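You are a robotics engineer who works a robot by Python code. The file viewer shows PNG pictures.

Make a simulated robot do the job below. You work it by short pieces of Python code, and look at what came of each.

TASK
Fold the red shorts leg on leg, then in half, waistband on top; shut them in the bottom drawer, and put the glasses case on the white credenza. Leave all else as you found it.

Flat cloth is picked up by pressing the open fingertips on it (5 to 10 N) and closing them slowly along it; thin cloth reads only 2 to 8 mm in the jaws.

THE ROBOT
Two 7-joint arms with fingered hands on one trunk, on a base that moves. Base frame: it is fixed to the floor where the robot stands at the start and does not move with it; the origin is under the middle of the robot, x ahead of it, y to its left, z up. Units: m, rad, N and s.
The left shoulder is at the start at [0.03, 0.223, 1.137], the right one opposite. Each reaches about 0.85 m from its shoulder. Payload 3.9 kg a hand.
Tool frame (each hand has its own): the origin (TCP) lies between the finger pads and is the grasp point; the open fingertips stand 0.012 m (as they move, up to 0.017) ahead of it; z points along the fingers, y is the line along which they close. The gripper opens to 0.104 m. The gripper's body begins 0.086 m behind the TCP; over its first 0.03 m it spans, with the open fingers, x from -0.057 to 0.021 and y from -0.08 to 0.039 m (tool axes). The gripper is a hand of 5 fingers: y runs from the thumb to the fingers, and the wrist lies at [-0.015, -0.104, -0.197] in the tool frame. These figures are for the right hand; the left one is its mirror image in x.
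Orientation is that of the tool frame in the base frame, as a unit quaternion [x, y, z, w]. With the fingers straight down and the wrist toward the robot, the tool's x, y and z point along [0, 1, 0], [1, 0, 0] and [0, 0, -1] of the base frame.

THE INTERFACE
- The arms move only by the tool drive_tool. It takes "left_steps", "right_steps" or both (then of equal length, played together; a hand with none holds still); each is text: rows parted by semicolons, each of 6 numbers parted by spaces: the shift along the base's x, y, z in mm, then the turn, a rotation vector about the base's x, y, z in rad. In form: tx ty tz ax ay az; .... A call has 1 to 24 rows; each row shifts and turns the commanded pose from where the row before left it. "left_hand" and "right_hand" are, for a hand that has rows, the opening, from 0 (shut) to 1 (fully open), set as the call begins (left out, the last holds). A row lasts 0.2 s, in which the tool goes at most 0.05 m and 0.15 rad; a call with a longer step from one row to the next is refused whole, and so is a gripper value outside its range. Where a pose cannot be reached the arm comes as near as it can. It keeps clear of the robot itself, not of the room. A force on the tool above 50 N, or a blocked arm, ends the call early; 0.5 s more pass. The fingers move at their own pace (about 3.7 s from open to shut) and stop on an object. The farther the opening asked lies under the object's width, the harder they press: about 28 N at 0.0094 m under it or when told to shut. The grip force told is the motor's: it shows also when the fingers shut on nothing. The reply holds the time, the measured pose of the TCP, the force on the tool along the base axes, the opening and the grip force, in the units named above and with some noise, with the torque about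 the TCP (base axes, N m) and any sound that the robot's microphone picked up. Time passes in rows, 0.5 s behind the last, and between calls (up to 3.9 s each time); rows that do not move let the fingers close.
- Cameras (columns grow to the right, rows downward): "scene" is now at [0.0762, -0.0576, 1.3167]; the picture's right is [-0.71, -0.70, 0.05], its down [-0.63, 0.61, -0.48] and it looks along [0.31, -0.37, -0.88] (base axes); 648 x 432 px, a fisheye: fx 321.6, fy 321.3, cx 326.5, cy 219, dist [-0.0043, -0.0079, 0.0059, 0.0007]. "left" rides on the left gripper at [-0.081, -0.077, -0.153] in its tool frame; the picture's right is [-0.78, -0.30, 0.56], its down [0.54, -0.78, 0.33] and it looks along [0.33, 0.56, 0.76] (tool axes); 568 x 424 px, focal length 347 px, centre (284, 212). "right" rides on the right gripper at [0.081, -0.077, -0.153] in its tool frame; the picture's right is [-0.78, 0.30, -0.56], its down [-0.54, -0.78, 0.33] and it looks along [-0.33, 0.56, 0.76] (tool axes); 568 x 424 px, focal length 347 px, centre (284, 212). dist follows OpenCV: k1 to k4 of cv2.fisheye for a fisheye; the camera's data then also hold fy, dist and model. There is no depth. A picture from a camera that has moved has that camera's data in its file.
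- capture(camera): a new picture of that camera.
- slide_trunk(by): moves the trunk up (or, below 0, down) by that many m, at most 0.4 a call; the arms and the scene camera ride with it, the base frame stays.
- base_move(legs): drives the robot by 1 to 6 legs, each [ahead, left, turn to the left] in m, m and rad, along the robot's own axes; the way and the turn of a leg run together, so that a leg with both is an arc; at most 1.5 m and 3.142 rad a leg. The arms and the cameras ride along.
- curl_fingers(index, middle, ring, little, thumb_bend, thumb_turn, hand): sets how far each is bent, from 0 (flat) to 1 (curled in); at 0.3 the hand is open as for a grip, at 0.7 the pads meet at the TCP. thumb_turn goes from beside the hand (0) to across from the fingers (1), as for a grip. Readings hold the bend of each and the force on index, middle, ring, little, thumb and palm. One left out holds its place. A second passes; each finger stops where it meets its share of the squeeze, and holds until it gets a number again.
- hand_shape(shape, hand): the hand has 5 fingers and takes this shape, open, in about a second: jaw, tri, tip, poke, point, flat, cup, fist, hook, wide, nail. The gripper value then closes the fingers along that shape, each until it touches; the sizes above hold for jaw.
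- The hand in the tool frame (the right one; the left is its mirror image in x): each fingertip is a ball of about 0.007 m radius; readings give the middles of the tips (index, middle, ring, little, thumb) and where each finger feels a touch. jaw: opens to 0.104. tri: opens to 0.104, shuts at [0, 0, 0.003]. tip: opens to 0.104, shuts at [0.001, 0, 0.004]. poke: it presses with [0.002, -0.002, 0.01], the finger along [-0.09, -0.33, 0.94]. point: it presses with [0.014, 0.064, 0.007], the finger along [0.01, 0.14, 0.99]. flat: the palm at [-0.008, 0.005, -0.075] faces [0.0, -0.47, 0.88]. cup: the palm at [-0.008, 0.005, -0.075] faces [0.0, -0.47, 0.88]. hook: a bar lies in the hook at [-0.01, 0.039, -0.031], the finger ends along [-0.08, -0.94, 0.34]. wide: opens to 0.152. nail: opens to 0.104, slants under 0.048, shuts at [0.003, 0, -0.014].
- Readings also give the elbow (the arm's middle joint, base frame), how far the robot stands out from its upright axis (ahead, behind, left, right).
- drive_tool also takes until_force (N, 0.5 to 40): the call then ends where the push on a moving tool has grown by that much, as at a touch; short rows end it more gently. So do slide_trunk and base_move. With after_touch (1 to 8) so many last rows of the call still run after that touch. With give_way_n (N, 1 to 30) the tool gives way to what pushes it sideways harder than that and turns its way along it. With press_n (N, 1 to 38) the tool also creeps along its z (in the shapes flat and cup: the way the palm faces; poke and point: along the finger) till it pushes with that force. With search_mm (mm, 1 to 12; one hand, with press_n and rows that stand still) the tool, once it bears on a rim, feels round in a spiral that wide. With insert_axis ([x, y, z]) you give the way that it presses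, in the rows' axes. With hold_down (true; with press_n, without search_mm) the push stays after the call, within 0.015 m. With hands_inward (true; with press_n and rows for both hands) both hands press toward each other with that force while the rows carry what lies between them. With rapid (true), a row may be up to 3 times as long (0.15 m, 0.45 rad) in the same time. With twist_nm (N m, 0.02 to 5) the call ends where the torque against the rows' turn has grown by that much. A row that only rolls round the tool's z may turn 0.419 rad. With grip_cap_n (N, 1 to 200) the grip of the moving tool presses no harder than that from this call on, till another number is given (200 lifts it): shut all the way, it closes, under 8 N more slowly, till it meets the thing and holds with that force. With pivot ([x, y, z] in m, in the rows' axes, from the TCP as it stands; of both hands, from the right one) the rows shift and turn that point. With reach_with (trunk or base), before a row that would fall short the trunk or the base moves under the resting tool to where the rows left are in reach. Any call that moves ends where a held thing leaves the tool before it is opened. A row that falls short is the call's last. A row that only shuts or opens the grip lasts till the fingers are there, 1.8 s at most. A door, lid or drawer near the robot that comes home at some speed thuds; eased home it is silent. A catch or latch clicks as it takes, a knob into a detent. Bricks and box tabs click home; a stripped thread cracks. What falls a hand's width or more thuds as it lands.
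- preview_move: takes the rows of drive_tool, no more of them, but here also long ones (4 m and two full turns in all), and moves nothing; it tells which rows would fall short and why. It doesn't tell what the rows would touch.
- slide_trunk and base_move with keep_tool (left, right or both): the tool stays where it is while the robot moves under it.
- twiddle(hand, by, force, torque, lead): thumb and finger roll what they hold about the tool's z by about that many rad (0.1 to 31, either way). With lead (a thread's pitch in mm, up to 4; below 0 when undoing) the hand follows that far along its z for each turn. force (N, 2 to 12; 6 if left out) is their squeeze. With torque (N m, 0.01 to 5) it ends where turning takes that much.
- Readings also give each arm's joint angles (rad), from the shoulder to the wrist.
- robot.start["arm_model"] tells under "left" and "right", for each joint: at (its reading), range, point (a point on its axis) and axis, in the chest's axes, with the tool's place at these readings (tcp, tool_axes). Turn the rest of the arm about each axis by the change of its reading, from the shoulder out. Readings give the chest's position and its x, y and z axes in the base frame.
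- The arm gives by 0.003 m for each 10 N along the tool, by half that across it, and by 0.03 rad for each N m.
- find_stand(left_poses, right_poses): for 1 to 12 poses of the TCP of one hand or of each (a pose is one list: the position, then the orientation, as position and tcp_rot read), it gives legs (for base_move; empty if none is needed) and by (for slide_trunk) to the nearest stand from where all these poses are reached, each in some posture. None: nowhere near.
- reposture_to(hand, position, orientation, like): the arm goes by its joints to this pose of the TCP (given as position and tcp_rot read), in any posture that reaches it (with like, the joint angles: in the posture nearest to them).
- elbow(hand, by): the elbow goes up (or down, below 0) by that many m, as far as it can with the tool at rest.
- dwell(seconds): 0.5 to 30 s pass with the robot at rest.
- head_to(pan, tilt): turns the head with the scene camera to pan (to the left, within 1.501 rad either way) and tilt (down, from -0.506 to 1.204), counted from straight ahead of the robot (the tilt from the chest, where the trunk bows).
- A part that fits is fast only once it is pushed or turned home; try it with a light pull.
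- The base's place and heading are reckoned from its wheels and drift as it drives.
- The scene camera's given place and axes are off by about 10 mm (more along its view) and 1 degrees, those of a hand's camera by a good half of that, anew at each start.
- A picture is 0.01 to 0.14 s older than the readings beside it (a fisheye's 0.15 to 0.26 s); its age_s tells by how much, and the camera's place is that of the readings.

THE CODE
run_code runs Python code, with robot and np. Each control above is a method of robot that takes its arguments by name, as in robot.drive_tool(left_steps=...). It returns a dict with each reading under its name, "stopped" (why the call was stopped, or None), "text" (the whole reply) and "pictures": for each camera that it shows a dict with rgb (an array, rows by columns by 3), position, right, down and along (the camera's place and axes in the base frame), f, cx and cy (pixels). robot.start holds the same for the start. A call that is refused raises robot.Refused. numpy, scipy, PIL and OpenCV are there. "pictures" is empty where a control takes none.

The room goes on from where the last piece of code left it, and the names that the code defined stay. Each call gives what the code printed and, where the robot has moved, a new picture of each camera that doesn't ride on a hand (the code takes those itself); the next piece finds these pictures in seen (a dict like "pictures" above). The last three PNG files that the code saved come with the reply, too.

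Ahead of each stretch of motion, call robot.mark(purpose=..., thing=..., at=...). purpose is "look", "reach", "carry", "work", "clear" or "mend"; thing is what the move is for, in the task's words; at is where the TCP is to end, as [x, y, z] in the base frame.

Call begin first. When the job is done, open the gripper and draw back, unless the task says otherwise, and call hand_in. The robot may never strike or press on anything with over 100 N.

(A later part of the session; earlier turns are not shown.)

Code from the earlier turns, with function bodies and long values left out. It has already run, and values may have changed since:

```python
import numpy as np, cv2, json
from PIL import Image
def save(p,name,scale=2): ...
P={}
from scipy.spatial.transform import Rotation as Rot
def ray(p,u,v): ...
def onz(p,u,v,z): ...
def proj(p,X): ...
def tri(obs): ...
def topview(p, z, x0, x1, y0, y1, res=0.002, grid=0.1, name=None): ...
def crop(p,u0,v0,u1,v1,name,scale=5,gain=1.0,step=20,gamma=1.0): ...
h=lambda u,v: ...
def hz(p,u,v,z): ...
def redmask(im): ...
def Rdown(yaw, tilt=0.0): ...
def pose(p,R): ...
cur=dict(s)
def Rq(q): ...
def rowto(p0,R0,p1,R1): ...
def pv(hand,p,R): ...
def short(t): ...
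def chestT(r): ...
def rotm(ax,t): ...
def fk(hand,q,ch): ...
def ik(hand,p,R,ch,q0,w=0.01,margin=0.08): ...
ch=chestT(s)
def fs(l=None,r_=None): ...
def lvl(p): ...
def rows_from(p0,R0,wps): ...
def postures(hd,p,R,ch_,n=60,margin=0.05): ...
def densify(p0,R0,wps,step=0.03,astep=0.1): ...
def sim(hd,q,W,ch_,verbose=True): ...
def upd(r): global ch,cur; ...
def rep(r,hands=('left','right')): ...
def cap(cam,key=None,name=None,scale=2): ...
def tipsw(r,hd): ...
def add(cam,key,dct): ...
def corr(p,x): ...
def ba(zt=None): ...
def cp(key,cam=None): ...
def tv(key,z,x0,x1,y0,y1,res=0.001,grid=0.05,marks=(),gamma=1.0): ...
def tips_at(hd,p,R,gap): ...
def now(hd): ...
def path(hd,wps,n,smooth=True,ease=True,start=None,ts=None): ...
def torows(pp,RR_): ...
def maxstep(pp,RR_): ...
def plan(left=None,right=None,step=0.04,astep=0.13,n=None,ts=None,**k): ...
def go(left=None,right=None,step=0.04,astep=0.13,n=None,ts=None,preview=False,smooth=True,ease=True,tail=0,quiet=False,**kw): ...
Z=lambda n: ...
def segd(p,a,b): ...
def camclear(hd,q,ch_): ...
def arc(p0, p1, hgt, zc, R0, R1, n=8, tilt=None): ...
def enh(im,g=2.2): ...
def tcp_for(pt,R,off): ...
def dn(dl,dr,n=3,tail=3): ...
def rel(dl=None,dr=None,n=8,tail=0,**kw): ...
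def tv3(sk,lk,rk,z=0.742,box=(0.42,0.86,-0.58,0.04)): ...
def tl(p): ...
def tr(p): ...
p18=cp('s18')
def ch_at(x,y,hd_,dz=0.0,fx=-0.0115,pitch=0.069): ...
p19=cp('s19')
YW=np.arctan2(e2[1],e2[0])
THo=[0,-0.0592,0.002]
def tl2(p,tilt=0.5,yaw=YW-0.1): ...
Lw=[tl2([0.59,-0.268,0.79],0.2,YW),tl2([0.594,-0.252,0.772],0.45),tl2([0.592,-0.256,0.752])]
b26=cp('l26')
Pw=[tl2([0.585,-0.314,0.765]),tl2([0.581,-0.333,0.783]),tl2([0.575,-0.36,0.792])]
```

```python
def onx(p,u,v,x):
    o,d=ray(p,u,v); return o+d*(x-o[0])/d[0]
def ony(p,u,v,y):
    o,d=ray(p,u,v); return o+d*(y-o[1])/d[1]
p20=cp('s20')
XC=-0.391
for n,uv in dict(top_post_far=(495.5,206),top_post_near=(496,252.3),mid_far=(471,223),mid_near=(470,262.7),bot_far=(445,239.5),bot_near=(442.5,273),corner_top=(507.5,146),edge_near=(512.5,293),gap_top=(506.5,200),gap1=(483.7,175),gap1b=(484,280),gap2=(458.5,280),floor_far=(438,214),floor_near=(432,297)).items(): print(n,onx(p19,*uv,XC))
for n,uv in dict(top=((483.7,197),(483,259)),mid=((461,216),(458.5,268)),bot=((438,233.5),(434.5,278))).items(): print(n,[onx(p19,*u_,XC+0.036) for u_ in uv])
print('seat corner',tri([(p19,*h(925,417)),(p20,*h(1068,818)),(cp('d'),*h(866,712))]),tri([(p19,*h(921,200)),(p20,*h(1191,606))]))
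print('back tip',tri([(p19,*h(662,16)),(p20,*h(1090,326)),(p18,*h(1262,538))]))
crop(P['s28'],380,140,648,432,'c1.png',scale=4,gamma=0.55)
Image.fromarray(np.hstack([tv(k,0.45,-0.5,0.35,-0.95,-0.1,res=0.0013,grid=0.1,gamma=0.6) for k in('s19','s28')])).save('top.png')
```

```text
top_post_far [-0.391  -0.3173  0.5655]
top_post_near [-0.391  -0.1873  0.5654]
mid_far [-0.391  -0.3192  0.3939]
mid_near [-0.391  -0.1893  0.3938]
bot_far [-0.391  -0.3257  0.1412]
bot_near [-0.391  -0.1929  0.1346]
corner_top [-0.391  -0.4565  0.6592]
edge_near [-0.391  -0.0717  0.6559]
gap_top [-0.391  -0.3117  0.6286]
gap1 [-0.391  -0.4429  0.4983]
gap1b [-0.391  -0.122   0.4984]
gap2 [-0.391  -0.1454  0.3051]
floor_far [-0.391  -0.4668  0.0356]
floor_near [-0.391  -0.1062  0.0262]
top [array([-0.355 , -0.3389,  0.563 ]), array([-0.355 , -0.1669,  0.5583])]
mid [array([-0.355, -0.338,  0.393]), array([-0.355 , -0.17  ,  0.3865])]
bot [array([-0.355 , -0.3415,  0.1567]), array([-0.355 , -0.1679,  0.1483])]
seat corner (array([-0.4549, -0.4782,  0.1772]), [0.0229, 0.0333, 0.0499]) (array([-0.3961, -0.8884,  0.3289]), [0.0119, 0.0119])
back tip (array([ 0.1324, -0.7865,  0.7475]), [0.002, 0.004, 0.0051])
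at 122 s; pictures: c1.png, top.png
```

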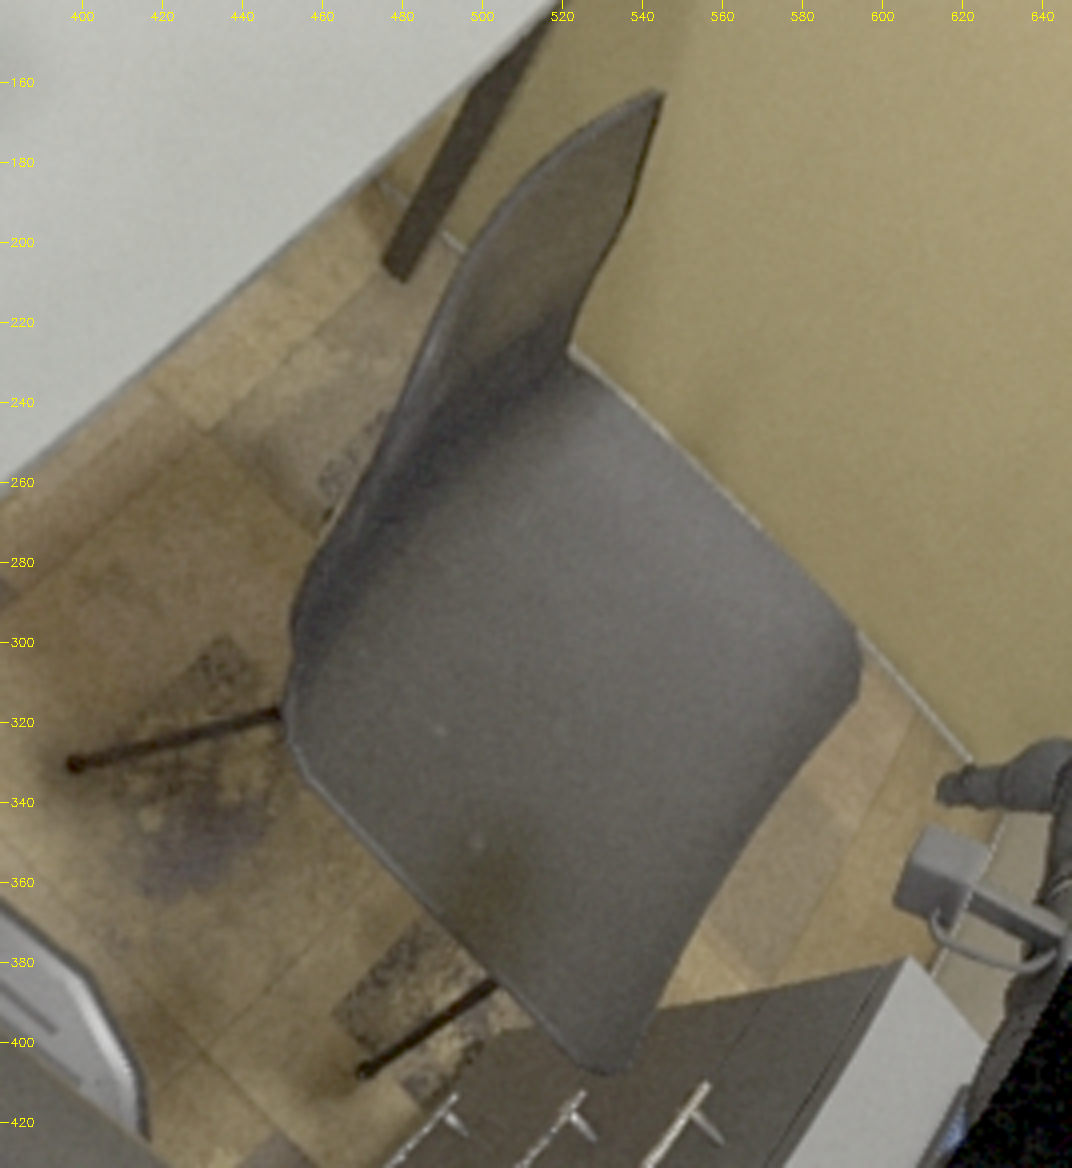

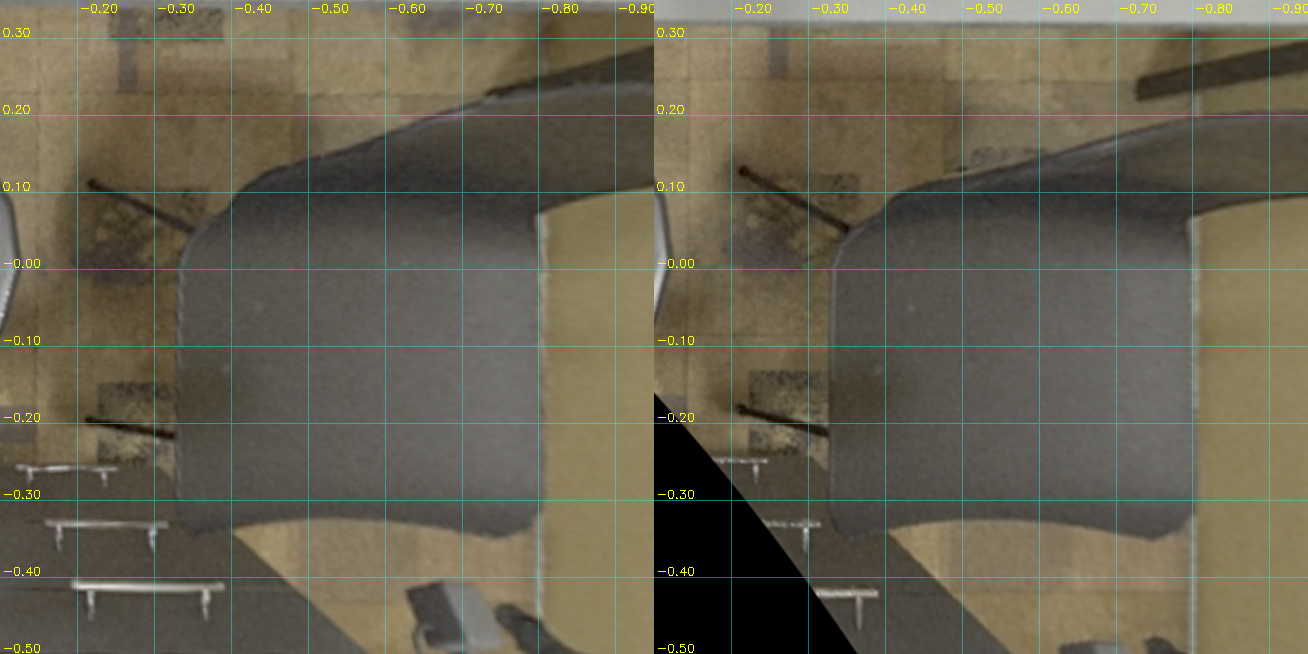

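```python
TR={0:(0.028,1.137,0.069),-0.1:(0.034,1.045,0.1),-0.2:(0.11,0.935,0.55),-0.25:(0.152,0.829,1.0)}
def chs(x,y,hd_,lv):
    sx,sz,pt=TR[lv]; Rz=Rot.from_rotvec([0,0,hd_]).as_matrix()
    return (np.array([x,y,0])+Rz@np.array([sx-0.0397*np.cos(pt),0,sz+0.0397*np.sin(pt)]),Rz@Rot.from_rotvec([0,pt,0]).as_matrix())
def wrist(hd,p,R): return np.array(p)+R@np.array([-0.015 if hd=='right' else 0.015,-0.104,-0.197])
def shoulder(hd,c): return c[0]+c[1]@np.array([0.0397,0.223 if hd=='left' else -0.223,0])
def Rsup(yaw,down=0.0):
    # fingers below, thumb on top; z points along yaw, pitched down by 'down'
    z=np.array([np.cos(yaw)*np.cos(down),np.sin(yaw)*np.cos(down),-np.sin(down)]); x=np.array([np.sin(yaw),-np.cos(yaw),0]); return np.array([x,np.cross(z,x),z]).T
tasks={'chair1 grip':([-0.09,-0.36,0.46],Rdown(-1.57,1.2),-0.2),'chair1 end':([-0.09,-0.56,0.46],Rdown(-1.57,1.2),-0.2),'chair1 end25':([-0.09,-0.56,0.46],Rdown(-1.57,1.3),-0.25),
 'chair2 end':([-0.09,-0.56,0.46],Rsup(-1.57),-0.2),
 'handle .5':([-0.355,-0.235,0.155],Rdown(np.pi,0.5),-0.25),'handle .8':([-0.355,-0.235,0.155],Rdown(np.pi,0.8),-0.25),'pull .5':([0.0,-0.235,0.155],Rdown(np.pi,0.5),-0.25),'pull .8':([0.0,-0.235,0.155],Rdown(np.pi,0.8),-0.25),
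 'lay0':([-0.3,-0.255,0.3],Rdown(np.pi,0),-0.25),'lay1':([-0.11,-0.255,0.09],Rdown(np.pi,-0.4),-0.25),'layY0':([-0.2,-0.36,0.3],Rdown(-1.57,0),-0.25),'layY1':([-0.2,-0.16,0.09],Rdown(-1.57,-0.35),-0.25),
 'stack':([0.63,-0.235,0.75],Rdown(YW),-0.1)}
for st in [(0,0.235,-2.0),(0,0.235,-2.3),(-0.05,0.235,-2.3),(-0.05,0.235,-2.55),(0.03,0.235,-2.55)]:
    print(st,{n:round(float(np.linalg.norm(wrist('left',p,R)-shoulder('left',chs(*st,lv)))),2) for n,(p,R,lv) in tasks.items()})
print(fs([pose(*tasks['handle .5'][:2])])); print(fs([pose([-0.2,-0.2,0.12],Rdown(np.pi,0))])); print(fs([pose([-0.3,-0.2,0.25],Rdown(np.pi,0.5))]))
```

```text
(0, 0.235, -2.0) {'chair1 grip': 0.58, 'chair1 end': 0.67, 'chair1 end25': 0.58, 'chair2 end': 0.61, 'handle .5': 0.68, 'handle .8': 0.72, 'pull .5': 0.61, 'pull .8': 0.67, 'lay0': 0.55, 'lay1': 0.63, 'layY0': 0.53, 'layY1': 0.63, 'stack': 0.54}
(0, 0.235, -2.3) {'chair1 grip': 0.55, 'chair1 end': 0.63, 'chair1 end25': 0.54, 'chair2 end': 0.56, 'handle .5': 0.64, 'handle .8': 0.68, 'pull .5': 0.61, 'pull .8': 0.67, 'lay0': 0.49, 'lay1': 0.59, 'layY0': 0.47, 'layY1': 0.58, 'stack': 0.56}
(-0.05, 0.235, -2.3) {'chair1 grip': 0.53, 'chair1 end': 0.62, 'chair1 end25': 0.53, 'chair2 end': 0.54, 'handle .5': 0.62, 'handle .8': 0.67, 'pull .5': 0.62, 'pull .8': 0.68, 'lay0': 0.46, 'lay1': 0.58, 'layY0': 0.45, 'layY1': 0.57, 'stack': 0.61}
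(-0.05, 0.235, -2.55) {'chair1 grip': 0.52, 'chair1 end': 0.6, 'chair1 end25': 0.52, 'chair2 end': 0.52, 'handle .5': 0.6, 'handle .8': 0.65, 'pull .5': 0.64, 'pull .8': 0.7, 'lay0': 0.43, 'lay1': 0.57, 'layY0': 0.42, 'layY1': 0.54, 'stack': 0.64}
(0.03, 0.235, -2.55) {'chair1 grip': 0.53, 'chair1 end': 0.61, 'chair1 end25': 0.53, 'chair2 end': 0.54, 'handle .5': 0.62, 'handle .8': 0.67, 'pull .5': 0.61, 'pull .8': 0.67, 'lay0': 0.46, 'lay1': 0.58, 'layY0': 0.45, 'layY1': 0.57, 'stack': 0.57}
legs: None by: None
legs: [[0.0, -0.075, 0.0], [0.0, 0.0, -1.047]] by: -0.2
legs: [[0.0, -0.075, 0.0], [0.0, 0.0, -1.047]] by: -0.2
at 123 s; pictures: scene
```

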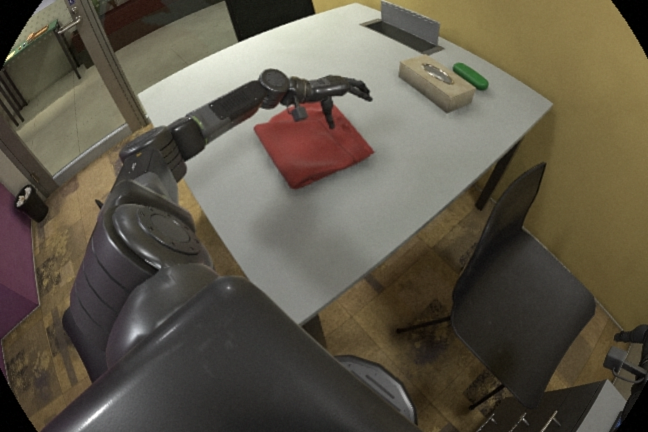

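```python
def rob(st,a_,l_,z,yaw,tilt):
    Rz=Rot.from_rotvec([0,0,st[2]]).as_matrix(); return (np.array([st[0],st[1],0])+Rz@np.array([a_,l_,z]),Rdown(st[2]+yaw,tilt))
def chs2(st,lv):
    ks=[0,0.1,0.2,0.25]; v=[np.interp(-lv,ks,[TR[-k if k else 0][i] for k in ks]) for i in range(3)]
    TR['t']=v; return chs(*st,'t')
B1=(-0.03,0.235,-1.438); C=(-0.03,0.235,-2.45)
cB=chs(*B1,0)
print('right park')
qr=np.array(cur['right_joint angles'])
qr,_,_=sim('right',qr,[rob(B1,0.33,-0.29,0.76,0,0.45),rob(B1,0.12,-0.33,0.62,0,0.1)],cB)
p_,R_=rob(C,0.12,-0.33,0.62,0,0.1)
for lv in np.linspace(0,-0.25,11)[1:]:
    qr,e,ea,pts=ik('right',p_+[0,0,lv],R_,chs2(C,lv),qr,margin=0.03)
    if round(lv*1000)%50==0: print('  ',round(lv,2),qr.round(2),round(e,3),'elbow',pts[3].round(2),'wrist',pts[5].round(2))
print('left')
ql=np.array(cur['left_joint angles'])
ql,_,_=sim('left',ql,[rob(B1,0.55,0.46,0.87,-0.2,0.5),rob(B1,0.44,0.33,0.88,0.4,0.7)],cB)
p_,R_=rob(C,0.44,0.33,0.88,0.4,0.7); print(p_)
for lv in np.linspace(0,-0.25,11)[1:]:
    ql,e,ea,pts=ik('left',p_+[0,0,lv],R_,chs2(C,lv),ql,margin=0.03)
    if round(lv*1000)%50==0: print('  ',round(lv,2),ql.round(2),round(e,3),'elbow',pts[3].round(2),'wrist',pts[5].round(2))
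cC=chs(*C,-0.25)
ql,_,_=sim('left',ql,[([-0.1,-0.27,0.55],Rdown(-1.7,1.1)),([-0.09,-0.27,0.46],Rdown(-1.57,1.3)),([-0.09,-0.36,0.46],Rdown(-1.57,1.3)),([-0.09,-0.56,0.46],Rdown(-1.57,1.3)),([-0.09,-0.46,0.46],Rdown(-1.57,1.3)),([-0.2,-0.3,0.32],Rdown(-2.5,0.7)),([-0.32,-0.23,0.2],Rdown(-3.14,0.45)),([-0.355,-0.23,0.155],Rdown(-3.14,0.45)),([-0.18,-0.23,0.155],Rdown(-3.14,0.45)),([0.0,-0.23,0.155],Rdown(-3.14,0.45))],cC)
```

```text
right park
    [-0.274 -0.13   0.76 ] [-0.62  0.36  0.15  2.33  0.14 -0.56  0.26] 0.0 0.0 elbow [-0.39  0.34  0.89]
    [-0.341  0.072  0.62 ] [-1.08  0.4   0.17  2.07  0.19 -0.21  0.24] 0.0 0.0 elbow [-0.41  0.42  1.  ]
   -0.05 [-1.06  0.4   0.16  2.06  0.19 -0.19  0.24] 0.0 elbow [-0.07  0.66  0.95] wrist [-0.25  0.5   0.76]
   -0.1 [-1.05  0.39  0.16  2.04  0.19 -0.18  0.24] 0.0 elbow [-0.07  0.65  0.9 ] wrist [-0.25  0.5   0.71]
   -0.15 [-0.93  0.37  0.17  2.04  0.18 -0.07  0.23] 0.0 elbow [-0.09  0.63  0.88] wrist [-0.25  0.5   0.66]
   -0.2 [-0.8   0.34  0.18  2.01  0.17  0.05  0.22] 0.0 elbow [-0.1   0.61  0.85] wrist [-0.25  0.5   0.61]
   -0.25 [-0.59  0.31  0.25  2.14  0.18  0.16  0.22] 0.0 elbow [-0.12  0.59  0.82] wrist [-0.25  0.5   0.56]
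left
    [ 0.499 -0.249  0.87 ] [ 0.48  1.34 -0.65  1.6   1.49 -0.21 -0.15] 0.0 0.0 elbow [0.52 0.23 1.06]
    [ 0.355 -0.157  0.88 ] [-0.15  0.19  0.05  2.36 -0.41 -0.93  0.55] 0.0 0.0 elbow [0.25 0.29 0.82]
[-0.1584 -0.2998  0.88  ]
   -0.05 [-0.15  0.19  0.06  2.35 -0.42 -0.91  0.55] 0.0 elbow [0.17 0.03 0.77] wrist [-0.05 -0.12  0.91]
   -0.1 [-0.15  0.18  0.06  2.35 -0.42 -0.89  0.56] 0.0 elbow [0.17 0.03 0.73] wrist [-0.05 -0.12  0.86]
   -0.15 [-0.06  0.18  0.08  2.46 -0.43 -0.88  0.58] 0.0 elbow [0.18 0.03 0.68] wrist [-0.05 -0.12  0.81]
   -0.2 [ 0.14 -0.37  0.37  2.48  0.11 -0.58 -0.27] 0.016 elbow [0.04 0.15 0.65] wrist [-0.05 -0.13  0.74]
   -0.25 [ 0.42 -0.37  0.43  2.48  0.69 -0.29 -0.7 ] 0.054 elbow [0.04 0.15 0.56] wrist [-0.05 -0.14  0.61]
    [-0.1  -0.27  0.55] [ 0.1  -0.32  0.08  2.32  0.8   0.59 -0.93] 0.0 0.0 elbow [0.11 0.19 0.62]
    [-0.09 -0.27  0.46] [ 0.3  -0.22  0.09  1.8   0.64  1.11 -0.72] 0.0 0.0 elbow [0.1  0.14 0.57]
    [-0.09 -0.36  0.46] [ 0.48 -0.12  0.22  1.74  0.74  0.95 -0.74] 0.0 0.0 elbow [0.09 0.08 0.54]
    [-0.09 -0.56  0.46] [ 0.91  0.2   0.36  1.32  0.86  0.78 -0.67] 0.0 0.0 elbow [ 0.05 -0.08  0.51]
    [-0.09 -0.46  0.46] [ 0.69  0.03  0.33  1.59  0.83  0.83 -0.73] 0.0 0.0 elbow [0.07 0.01 0.51]
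    [-0.2  -0.3   0.32] [ 0.45  0.47 -0.14  1.67  0.82  0.32 -0.41] 0.0 0.0 elbow [ 0.19 -0.06  0.57]
    [-0.32 -0.23  0.2 ] [ 1.24  0.63 -1.15  1.11  0.54  0.34  0.13] 0.0 0.0 elbow [ 0.05 -0.22  0.56]
    [-0.355 -0.23   0.155] [ 1.36  0.41 -1.27  0.7   0.48  0.51  0.26] 0.0 0.0 elbow [-0.02 -0.19  0.54]
    [-0.18  -0.23   0.155] [ 1.07  0.71 -1.19  0.93  0.53  0.69  0.15] 0.0 0.0 elbow [ 0.1  -0.2   0.57]
    [ 0.    -0.23   0.155] [ 0.86  0.78 -1.2   0.66  0.53  1.13  0.18] 0.0 0.0 elbow [ 0.16 -0.18  0.58]
at 123 s; pictures: none, as the robot has not moved
```

```python
A=tuple(cur['robot x, y, heading'])
Lw=[rob(A,0.57,0.48,0.87,-0.3,0.5),rob(A,0.53,0.42,0.93,0.2,0.6)]
Rw=[rob(A,0.33,-0.27,0.77,0,0.45),rob(A,0.11,-0.30,0.61,0,0.1)]
print(sim('left',np.array(cur['left_joint angles']),Lw,ch)[1:]); print(sim('right',np.array(cur['right_joint angles']),Rw,ch)[1:])
t=go(Lw,Rw,ts=[0,0.5,1],preview=True)
```

```text
[ 0.56  -0.405  0.87 ] [ 0.59  1.27 -0.66  1.4   2.07 -0.38 -0.82] 0.0 0.0 elbow [0.55 0.07 1.05]
    [ 0.496 -0.373  0.93 ] [ 0.13  0.89  0.04  2.05  0.27 -0.91  0.69] 0.0 0.0 elbow [0.5  0.1  0.93]
(np.float64(3.3900837871213475e-05), np.float64(0.9295773819609952))
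    [-0.215 -0.266  0.77 ] [-0.61  0.33  0.12  2.38  0.09 -0.62  0.28] 0.0 0.0 elbow [-0.33  0.2   0.88]
    [-0.274 -0.052  0.61 ] [-1.08  0.32  0.12  2.07  0.1  -0.2   0.25] 0.0 0.0 elbow [-0.34  0.3   0.99]
(np.float64(1.0283955931340914e-06), np.float64(0.8406647091076991))
17 rows: ['every row is in reach']
at 123 s; pictures: scene
```

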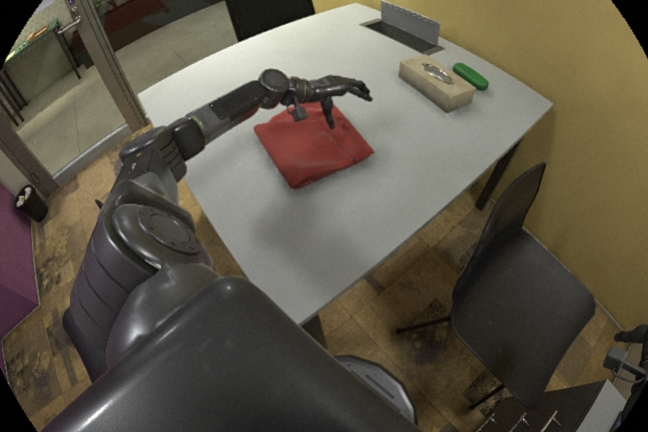

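```python
robot.mark(purpose="clear",thing="red shorts",at=list(map(float,Lw[-1][0])))
r=go(Lw,Rw,ts=[0,0.5,1],right_hand=0.3,step=0.035)
cap('scene','s29'); crop(P['s29'],190,50,420,230,'c1.png',scale=5,gain=1.3)
cap('right','r29','r29.png')
Image.fromarray(enh(tv('s29',0.745,0.42,0.86,-0.6,0.04,res=0.001))).save('top.png')
```

```text
t 128.3 stopped None {"left joints allow a turn about the tool's z of": [0.698, -4.363], "right joints allow a turn about the tool's z of": [0.524, -1.222], 'stops so far': '2, the hardest at 69 N'}
left p [0.4954, -0.3721, 0.9307] q [0.943, 0.157, 0.05, 0.29] F [-0.8, 0.0, -0.3] gap 0.0983 grip 0.0 ff [0.0, 0.0, 0.0, 0.0, 0.1, 0.0]
     j [0.148, 0.784, 0.113, 2.046, 0.311, -0.937, 0.538] elbow [0.472, 0.09, 0.907]
right p [-0.2751, -0.0541, 0.6088] q [0.997, 0.066, 0.003, 0.05] F [-0.1, 0.1, -0.2] gap 0.0307 grip 0.1 ff [0.1, 0.0, 0.1, 0.0, 0.0, 0.1]
     j [-1.068, 0.321, 0.119, 2.075, 0.086, -0.209, 0.257] elbow [-0.347, 0.296, 0.987]
base [0.0092, 0.0967, -1.438] chest [0.01, 0.1096, 1.1373] trunk [-0.253, 0.138] out [0.59, 0.39, 0.53, 0.39]
at 128 s; pictures: scene, c1.png, r29.png, top.png
```

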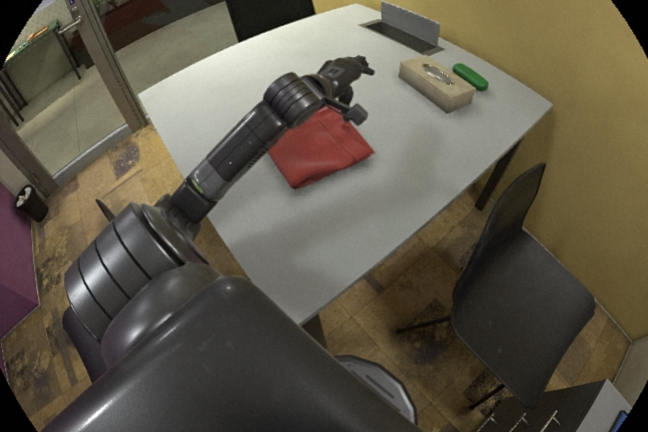

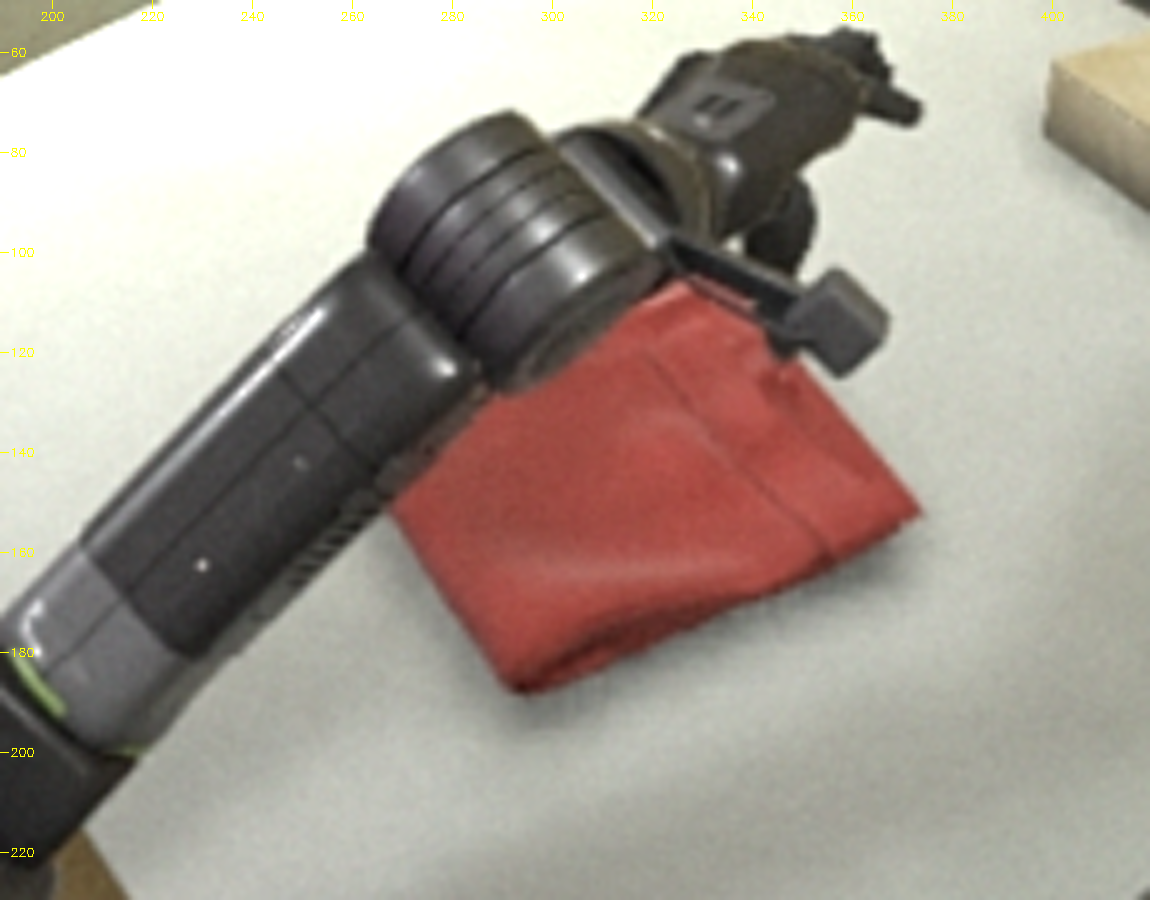

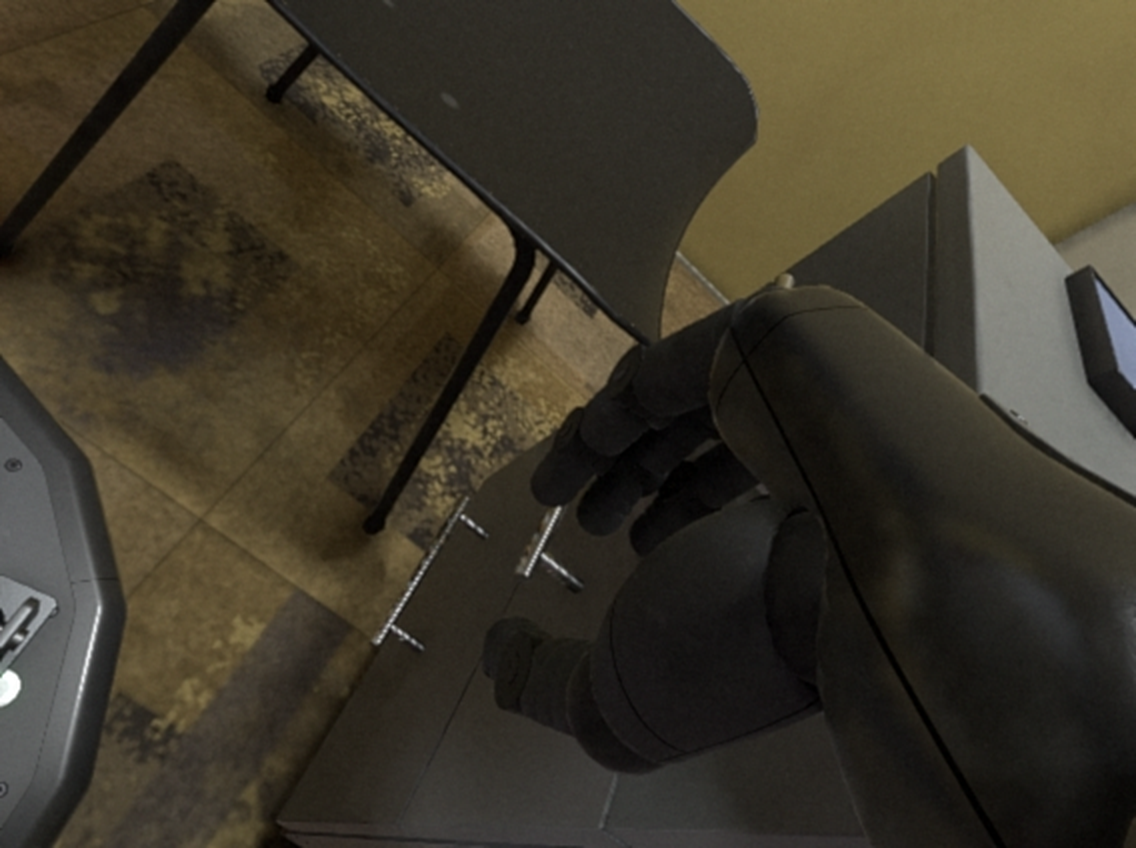

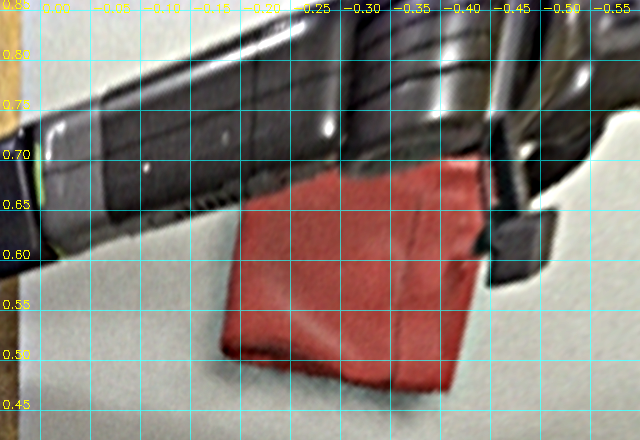

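```python
r29=cp('r29')
for n,(a_,b_) in dict(post_far=((445,239.5),(486,537)),post_near=((442.5,273),(423,650)),bar_far=((438,233.5),(467,497)),bar_near=((434.5,278),(377,642)),j_far=((438,239.5),(461,515)),j_near=((435.5,272),(390,626)),mid_near=((470,262.7),(581,589)),foot=((417,244),(372,528)),corner=((507.5,146),(968,146))).items(): print(n,tri([(p19,*a_),(r29,*h(*b_))]))
print('feet',hz(r29,372,528,0.005),hz(r29,522,320,0.005),hz(r29,273,97,0.005),'cab near bottom',hz(r29,277,825,0.02))
for z in (0.44,0.46,0.48): print(z,'seat edge',[hz(r29,u,v,z)[:2].round(3).tolist() for u,v in[(275,2),(400,112),(520,222),(640,335)]],[hz(p19,u,v,z)[:2].round(3).tolist() for u,v in[(720,392),(800,407),(880,417)]])
robot.mark(purpose="reach",thing="chair in the bottom drawer's way",at=[-0.09,-0.27,0.70])
r=upd(robot.base_move(legs=[[-0.142,-0.021,0],[0,0,-1.0]])); rep(r)
cap('scene','s30'); crop(P['s30'],0,0,648,432,'s30.png',scale=2,gamma=0.7,step=50)
```

```text
post_far (array([-0.3907, -0.3239,  0.1498]), [0.0027, 0.0027])
post_near (array([-0.3899, -0.1915,  0.1485]), [0.0037, 0.0037])
bar_far (array([-0.351 , -0.3381,  0.1672]), [0.0006, 0.0006])
bar_near (array([-0.3448, -0.163 ,  0.1824]), [0.0009, 0.0009])
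j_far (array([-0.3524, -0.3135,  0.172 ]), [0.0011, 0.0011])
j_near (array([-0.3533, -0.1893,  0.1599]), [0.0001, 0.0001])
mid_near (array([-0.3927, -0.1893,  0.3935]), [0.0015, 0.0015])
foot (array([-0.31  , -0.3269,  0.0113]), [0.0005, 0.0005])
corner (array([-0.3943, -0.4581,  0.6569]), [0.0017, 0.0017])
feet [-0.3114 -0.3304  0.005 ] [-0.3159 -0.7615  0.005 ] [ 0.1526 -0.7687  0.005 ] cab near bottom [-0.3924 -0.0403  0.02  ]
0.44 seat edge [[-0.01, -0.367], [-0.108, -0.371], [-0.215, -0.371], [-0.336, -0.369]] [[-0.018, -0.337], [-0.139, -0.332], [-0.265, -0.335]]
0.46 seat edge [[-0.023, -0.341], [-0.115, -0.344], [-0.215, -0.345], [-0.328, -0.342]] [[-0.017, -0.329], [-0.135, -0.324], [-0.258, -0.327]]
0.48 seat edge [[-0.036, -0.315], [-0.121, -0.318], [-0.215, -0.318], [-0.32, -0.316]] [[-0.016, -0.321], [-0.132, -0.316], [-0.251, -0.319]]
t 132.2 stopped None {'stops so far': '2, the hardest at 69 N'}
left p [-0.1586, -0.4271, 0.9309] q [0.903, -0.312, -0.094, 0.279] F [-0.4, 0.7, -0.5] gap 0.0983 grip 0.1 ff [0.0, 0.0, 0.0, 0.0, 0.1, 0.1]
     j [0.15, 0.784, 0.112, 2.044, 0.309, -0.939, 0.538] elbow [0.216, -0.156, 0.907]
right p [-0.3105, 0.3932, 0.6087] q [0.907, -0.417, -0.021, 0.045] F [-0.5, 0.0, -0.3] gap 0.0307 grip 0.1 ff [0.0, 0.0, 0.1, 0.0, 0.0, 0.1]
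     j [-1.07, 0.321, 0.119, 2.073, 0.086, -0.208, 0.257] elbow [-0.056, 0.643, 0.988]
base [-0.0287, 0.2352, -2.435] chest [-0.0181, 0.2424, 1.1373] trunk [-0.252, 0.139] out [0.59, 0.39, 0.53, 0.39]
at 132 s; pictures: scene, s30.png
```

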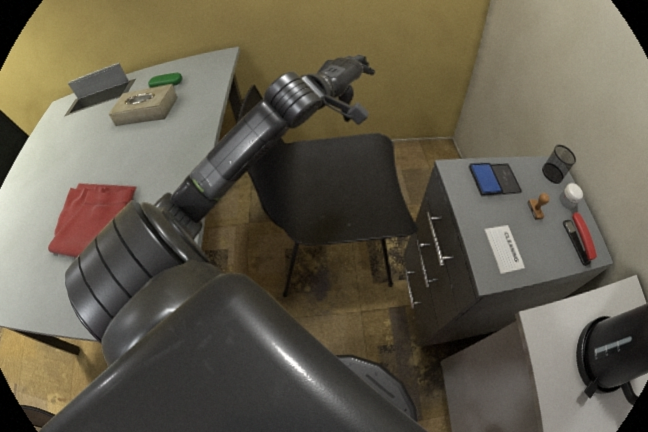

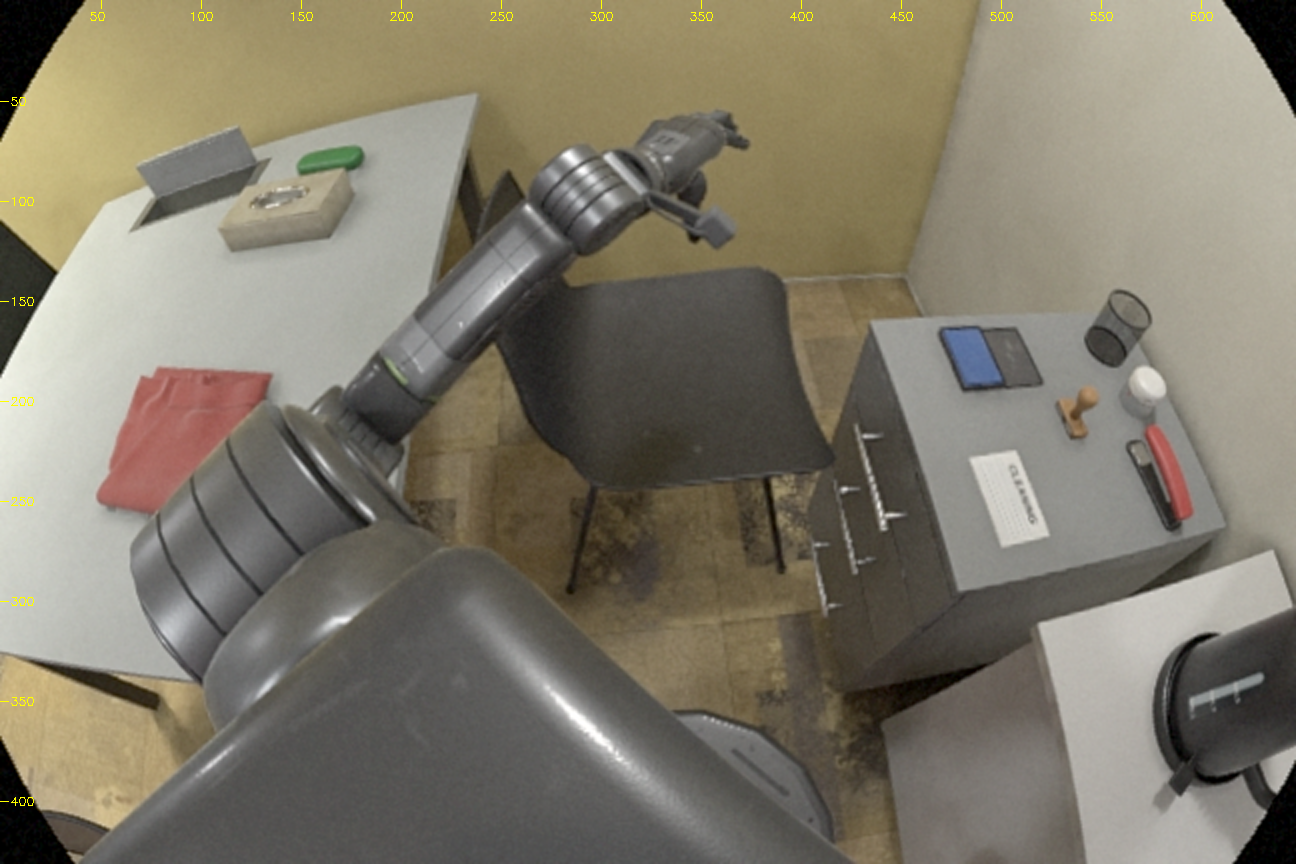

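```python
p30=cp('s30')
print('feet',hz(p30,570,591,0.008),hz(p30,781,571,0.008),'cab',hz(p30,871,320,0.657),hz(p30,960,590,0.657),hz(p30,1225,525,0.657),'cab bottom',hz(p30,842,692,0.0))
print('cred corner',hz(p30,1037,624,0.72),hz(p30,884,721,0.0),hz(p30,1273,550,0.72))
print('seat edge',[hz(p30,u,v,0.478)[:2].round(3).tolist() for u,v in[(610,488),(700,481),(800,472)]])
print('table',hz(p30,477,94,0.73),hz(p30,402,500,0.73),hz(p30,10,655,0.73))
CH0=dict(rear=hz(p30,570,591,0.008),front=hz(p30,781,571,0.008))
C=tuple(cur['robot x, y, heading'])
ql0=np.array(cur['left_joint angles'])
for tgt in [([-0.13,-0.27,0.75],Rdown(-1.85,0.8)),([-0.15,-0.27,0.78],Rdown(-2.0,0.6)),([-0.12,-0.38,0.84],Rdown(-1.9,0.8))]:
    print(tgt[0]); ql,_,_=sim('left',ql0,[tgt],ch)
    for lv in np.linspace(0,-0.25,11)[1:]:
        ql,e,ea,pts=ik('left',np.array(tgt[0])+[0,0,lv],tgt[1],chs2(C,lv),ql,margin=0.03)
        if round(lv*1000)%50==0: print('  ',round(lv,2),ql.round(2),round(e,3),'elbow',pts[3].round(2),'wrist',pts[5].round(2))
    go([tgt],None,preview=True)
```

```text
feet [ 0.1482 -0.3391  0.008 ] [-0.317  -0.3273  0.008 ] cab [-0.4023 -0.4573  0.657 ] [-0.3947 -0.0389  0.657 ] [-0.889 -0.029  0.657] cab bottom [-0.3993 -0.0384  0.    ]
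cred corner [-0.4445  0.035   0.72  ] [-0.4773  0.042   0.    ] [-0.8998  0.0452  0.72  ]
seat edge [[0.009, -0.329], [-0.128, -0.323], [-0.284, -0.317]]
table [ 0.2261 -1.1797  0.73  ] [ 0.2312 -0.2037  0.73  ] [0.9357 0.0054 0.73  ]
[-0.13, -0.27, 0.75]
    [-0.13 -0.27  0.75] [-0.33 -0.22  0.11  2.   -1.41 -0.41  1.27] 0.0 0.0 elbow [0.13 0.17 0.83]
   -0.05 [-0.33 -0.21  0.12  1.99 -1.45 -0.41  1.33] 0.0 elbow [0.13 0.17 0.79] wrist [-0.06 -0.07  0.76]
   -0.1 [-0.32 -0.21  0.12  1.98 -1.49 -0.41  1.37] 0.0 elbow [0.13 0.16 0.74] wrist [-0.06 -0.07  0.71]
   -0.15 [-0.22 -0.2   0.09  2.06 -1.55 -0.41  1.47] 0.0 elbow [0.14 0.16 0.7 ] wrist [-0.06 -0.07  0.66]
   -0.2 [-0.13 -0.17  0.06  2.13 -1.64 -0.44  1.6 ] 0.0 elbow [0.14 0.15 0.67] wrist [-0.06 -0.07  0.61]
   -0.25 [ 0.14 -0.18  0.04  2.37 -1.51 -0.42  1.46] 0.0 elbow [0.14 0.16 0.6 ] wrist [-0.06 -0.07  0.56]
8 rows: ['every row is in reach']
[-0.15, -0.27, 0.78]
    [-0.15 -0.27  0.78] [-0.26  0.15 -0.06  2.19 -0.65 -0.82  0.79] 0.0 0.0 elbow [0.19 0.07 0.82]
   -0.05 [-0.27  0.14 -0.05  2.18 -0.66 -0.79  0.81] 0.0 elbow [0.19 0.07 0.78] wrist [-0.05 -0.1   0.83]
   -0.1 [-0.26  0.14 -0.05  2.17 -0.68 -0.78  0.82] 0.0 elbow [0.19 0.07 0.73] wrist [-0.05 -0.1   0.78]
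   -0.15 [-0.17  0.13 -0.03  2.27 -0.71 -0.75  0.84] 0.0 elbow [0.19 0.07 0.69] wrist [-0.05 -0.1   0.73]
   -0.2 [-0.08  0.11 -0.01  2.35 -0.75 -0.69  0.87] 0.0 elbow [0.19 0.08 0.66] wrist [-0.05 -0.1   0.68]
   -0.25 [ 0.21  0.05  0.    2.48 -0.88 -0.6   0.95] 0.019 elbow [0.18 0.1  0.59] wrist [-0.06 -0.09  0.6 ]
7 rows: ['every row is in reach']
[-0.12, -0.38, 0.84]
    [-0.12 -0.38  0.84] [-0.11  0.18  0.18  2.09 -0.59 -0.67  0.75] 0.0 0.0 elbow [0.17 0.02 0.81]
   -0.05 [-0.12  0.17  0.19  2.08 -0.6  -0.64  0.76] 0.0 elbow [0.17 0.03 0.77] wrist [-0.04 -0.18  0.85]
   -0.1 [-0.11  0.16  0.19  2.08 -0.61 -0.63  0.77] 0.0 elbow [0.17 0.03 0.73] wrist [-0.04 -0.18  0.8 ]
   -0.15 [-0.01  0.17  0.22  2.19 -0.6  -0.62  0.8 ] 0.0 elbow [0.17 0.03 0.68] wrist [-0.04 -0.18  0.75]
   -0.2 [ 0.08  0.16  0.25  2.28 -0.61 -0.6   0.83] 0.0 elbow [0.17 0.03 0.64] wrist [-0.04 -0.18  0.7 ]
   -0.25 [ 0.43  0.14  0.35  2.48 -0.43 -0.64  0.7 ] 0.007 elbow [0.16 0.03 0.55] wrist [-0.04 -0.19  0.64]
4 rows: ['every row is in reach']
at 132 s; pictures: scene
```

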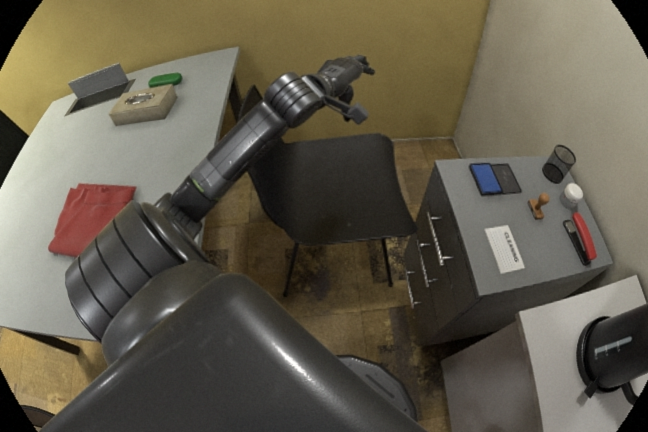

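```python
robot.mark(purpose="reach",thing="chair in the bottom drawer's way",at=[-0.11,-0.25,0.49])
r=go([([-0.12,-0.25,0.74],Rdown(-1.8,0.85))],None,left_hand=0.7,step=0.035)
el=np.array(cur['left_elbow']); print('elbow to table corner',np.hypot(el[0]-0.24,max(el[1]-0.012,0)))
if el[0]<0.16 or el[1]>0.14:
    r=upd(robot.slide_trunk(by=-0.17)); rep(r); print(r['chest axes'],shoulder('left',ch))
    cap('scene','s31'); crop(P['s31'],0,0,648,432,'s31.png',scale=2,gamma=0.7,step=50); cap('left','l31','l31.png')
```

```text
t 134.6 stopped None {"left joints allow a turn about the tool's z of": [5.236, -0.524], 'stops so far': '2, the hardest at 69 N'}
left p [-0.121, -0.2496, 0.7399] q [0.905, -0.103, -0.048, 0.41] F [-0.9, 0.5, -0.5] gap 0.0725 grip 0.1 ff [0.0, 0.0, 0.0, 0.0, 0.0, 0.0]
     j [-0.365, 0.098, -0.178, 1.951, -1.515, -0.834, 1.593] elbow [0.204, 0.103, 0.831]
base [-0.0287, 0.2353, -2.434] chest [-0.018, 0.2441, 1.1376] trunk [-0.252, 0.139] out [0.43, 0.39, 0.36, 0.39]
elbow to table corner 0.09786214794290998
at 135 s; pictures: scene
```

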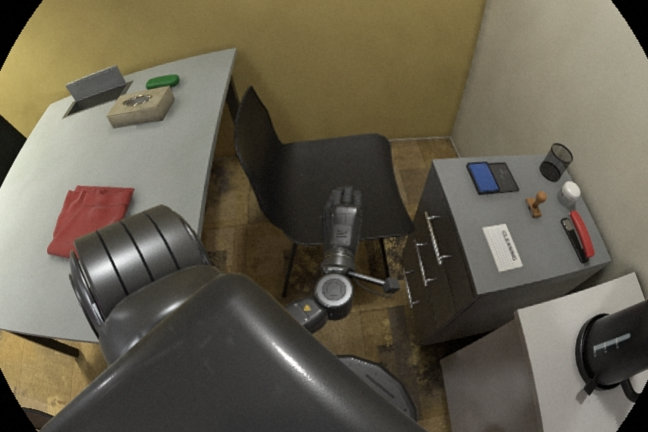

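```python
r=upd(robot.base_move(legs=[[0.017,-0.041,0]])); rep(r,['left'])
r=upd(robot.slide_trunk(by=-0.18)); rep(r); print(r['chest axes'],shoulder('left',ch))
cap('scene','s31'); crop(P['s31'],0,0,648,432,'s31.png',scale=2,gamma=0.7,step=50); cap('left','l31','l31.png');
```

```text
t 136.0 stopped None {'stops so far': '2, the hardest at 69 N'}
left p [-0.1599, -0.2298, 0.7408] q [0.905, -0.103, -0.048, 0.409] F [-0.7, 0.6, -0.5] gap 0.0725 grip 0.1 ff [0.0, 0.0, 0.1, 0.0, 0.0, 0.0]
     j [-0.367, 0.098, -0.176, 1.955, -1.508, -0.833, 1.587] elbow [0.166, 0.122, 0.831]
base [-0.0656, 0.2546, -2.43] chest [-0.0578, 0.2644, 1.1376] trunk [-0.253, 0.139] out [0.43, 0.39, 0.36, 0.39]
t 138.8 stopped None {'stops so far': '2, the hardest at 69 N'}
left p [-0.1596, -0.2306, 0.5618] q [0.906, -0.102, -0.049, 0.409] F [-0.8, 0.7, -1.0] gap 0.0725 grip 0.1 ff [0.1, 0.1, 0.0, 0.1, 0.0, 0.0]
     j [-0.36, 0.049, -0.141, 2.176, -1.627, -0.778, 1.651] elbow [0.157, 0.135, 0.667]
right p [-0.3499, 0.4126, 0.4292] q [0.907, -0.417, -0.021, 0.045] F [0.0, 0.2, -0.1] gap 0.0307 grip 0.1 ff [0.0, 0.1, 0.1, 0.0, 0.0, 0.0]
     j [-1.04, 0.267, 0.166, 2.11, 0.155, 0.007, 0.157] elbow [-0.119, 0.621, 0.853]
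base [-0.0655, 0.2546, -2.43] chest [-0.1196, 0.2101, 0.9401] trunk [-0.073, 0.319] out [0.43, 0.46, 0.36, 0.37]
[[-0.7123, -0.6094, -0.3483], [0.6499, -0.76, 0.0005], [-0.265, -0.226, 0.9374]] [-0.003   0.0164  0.9264]
at 139 s; pictures: scene, s31.png, l31.png
```

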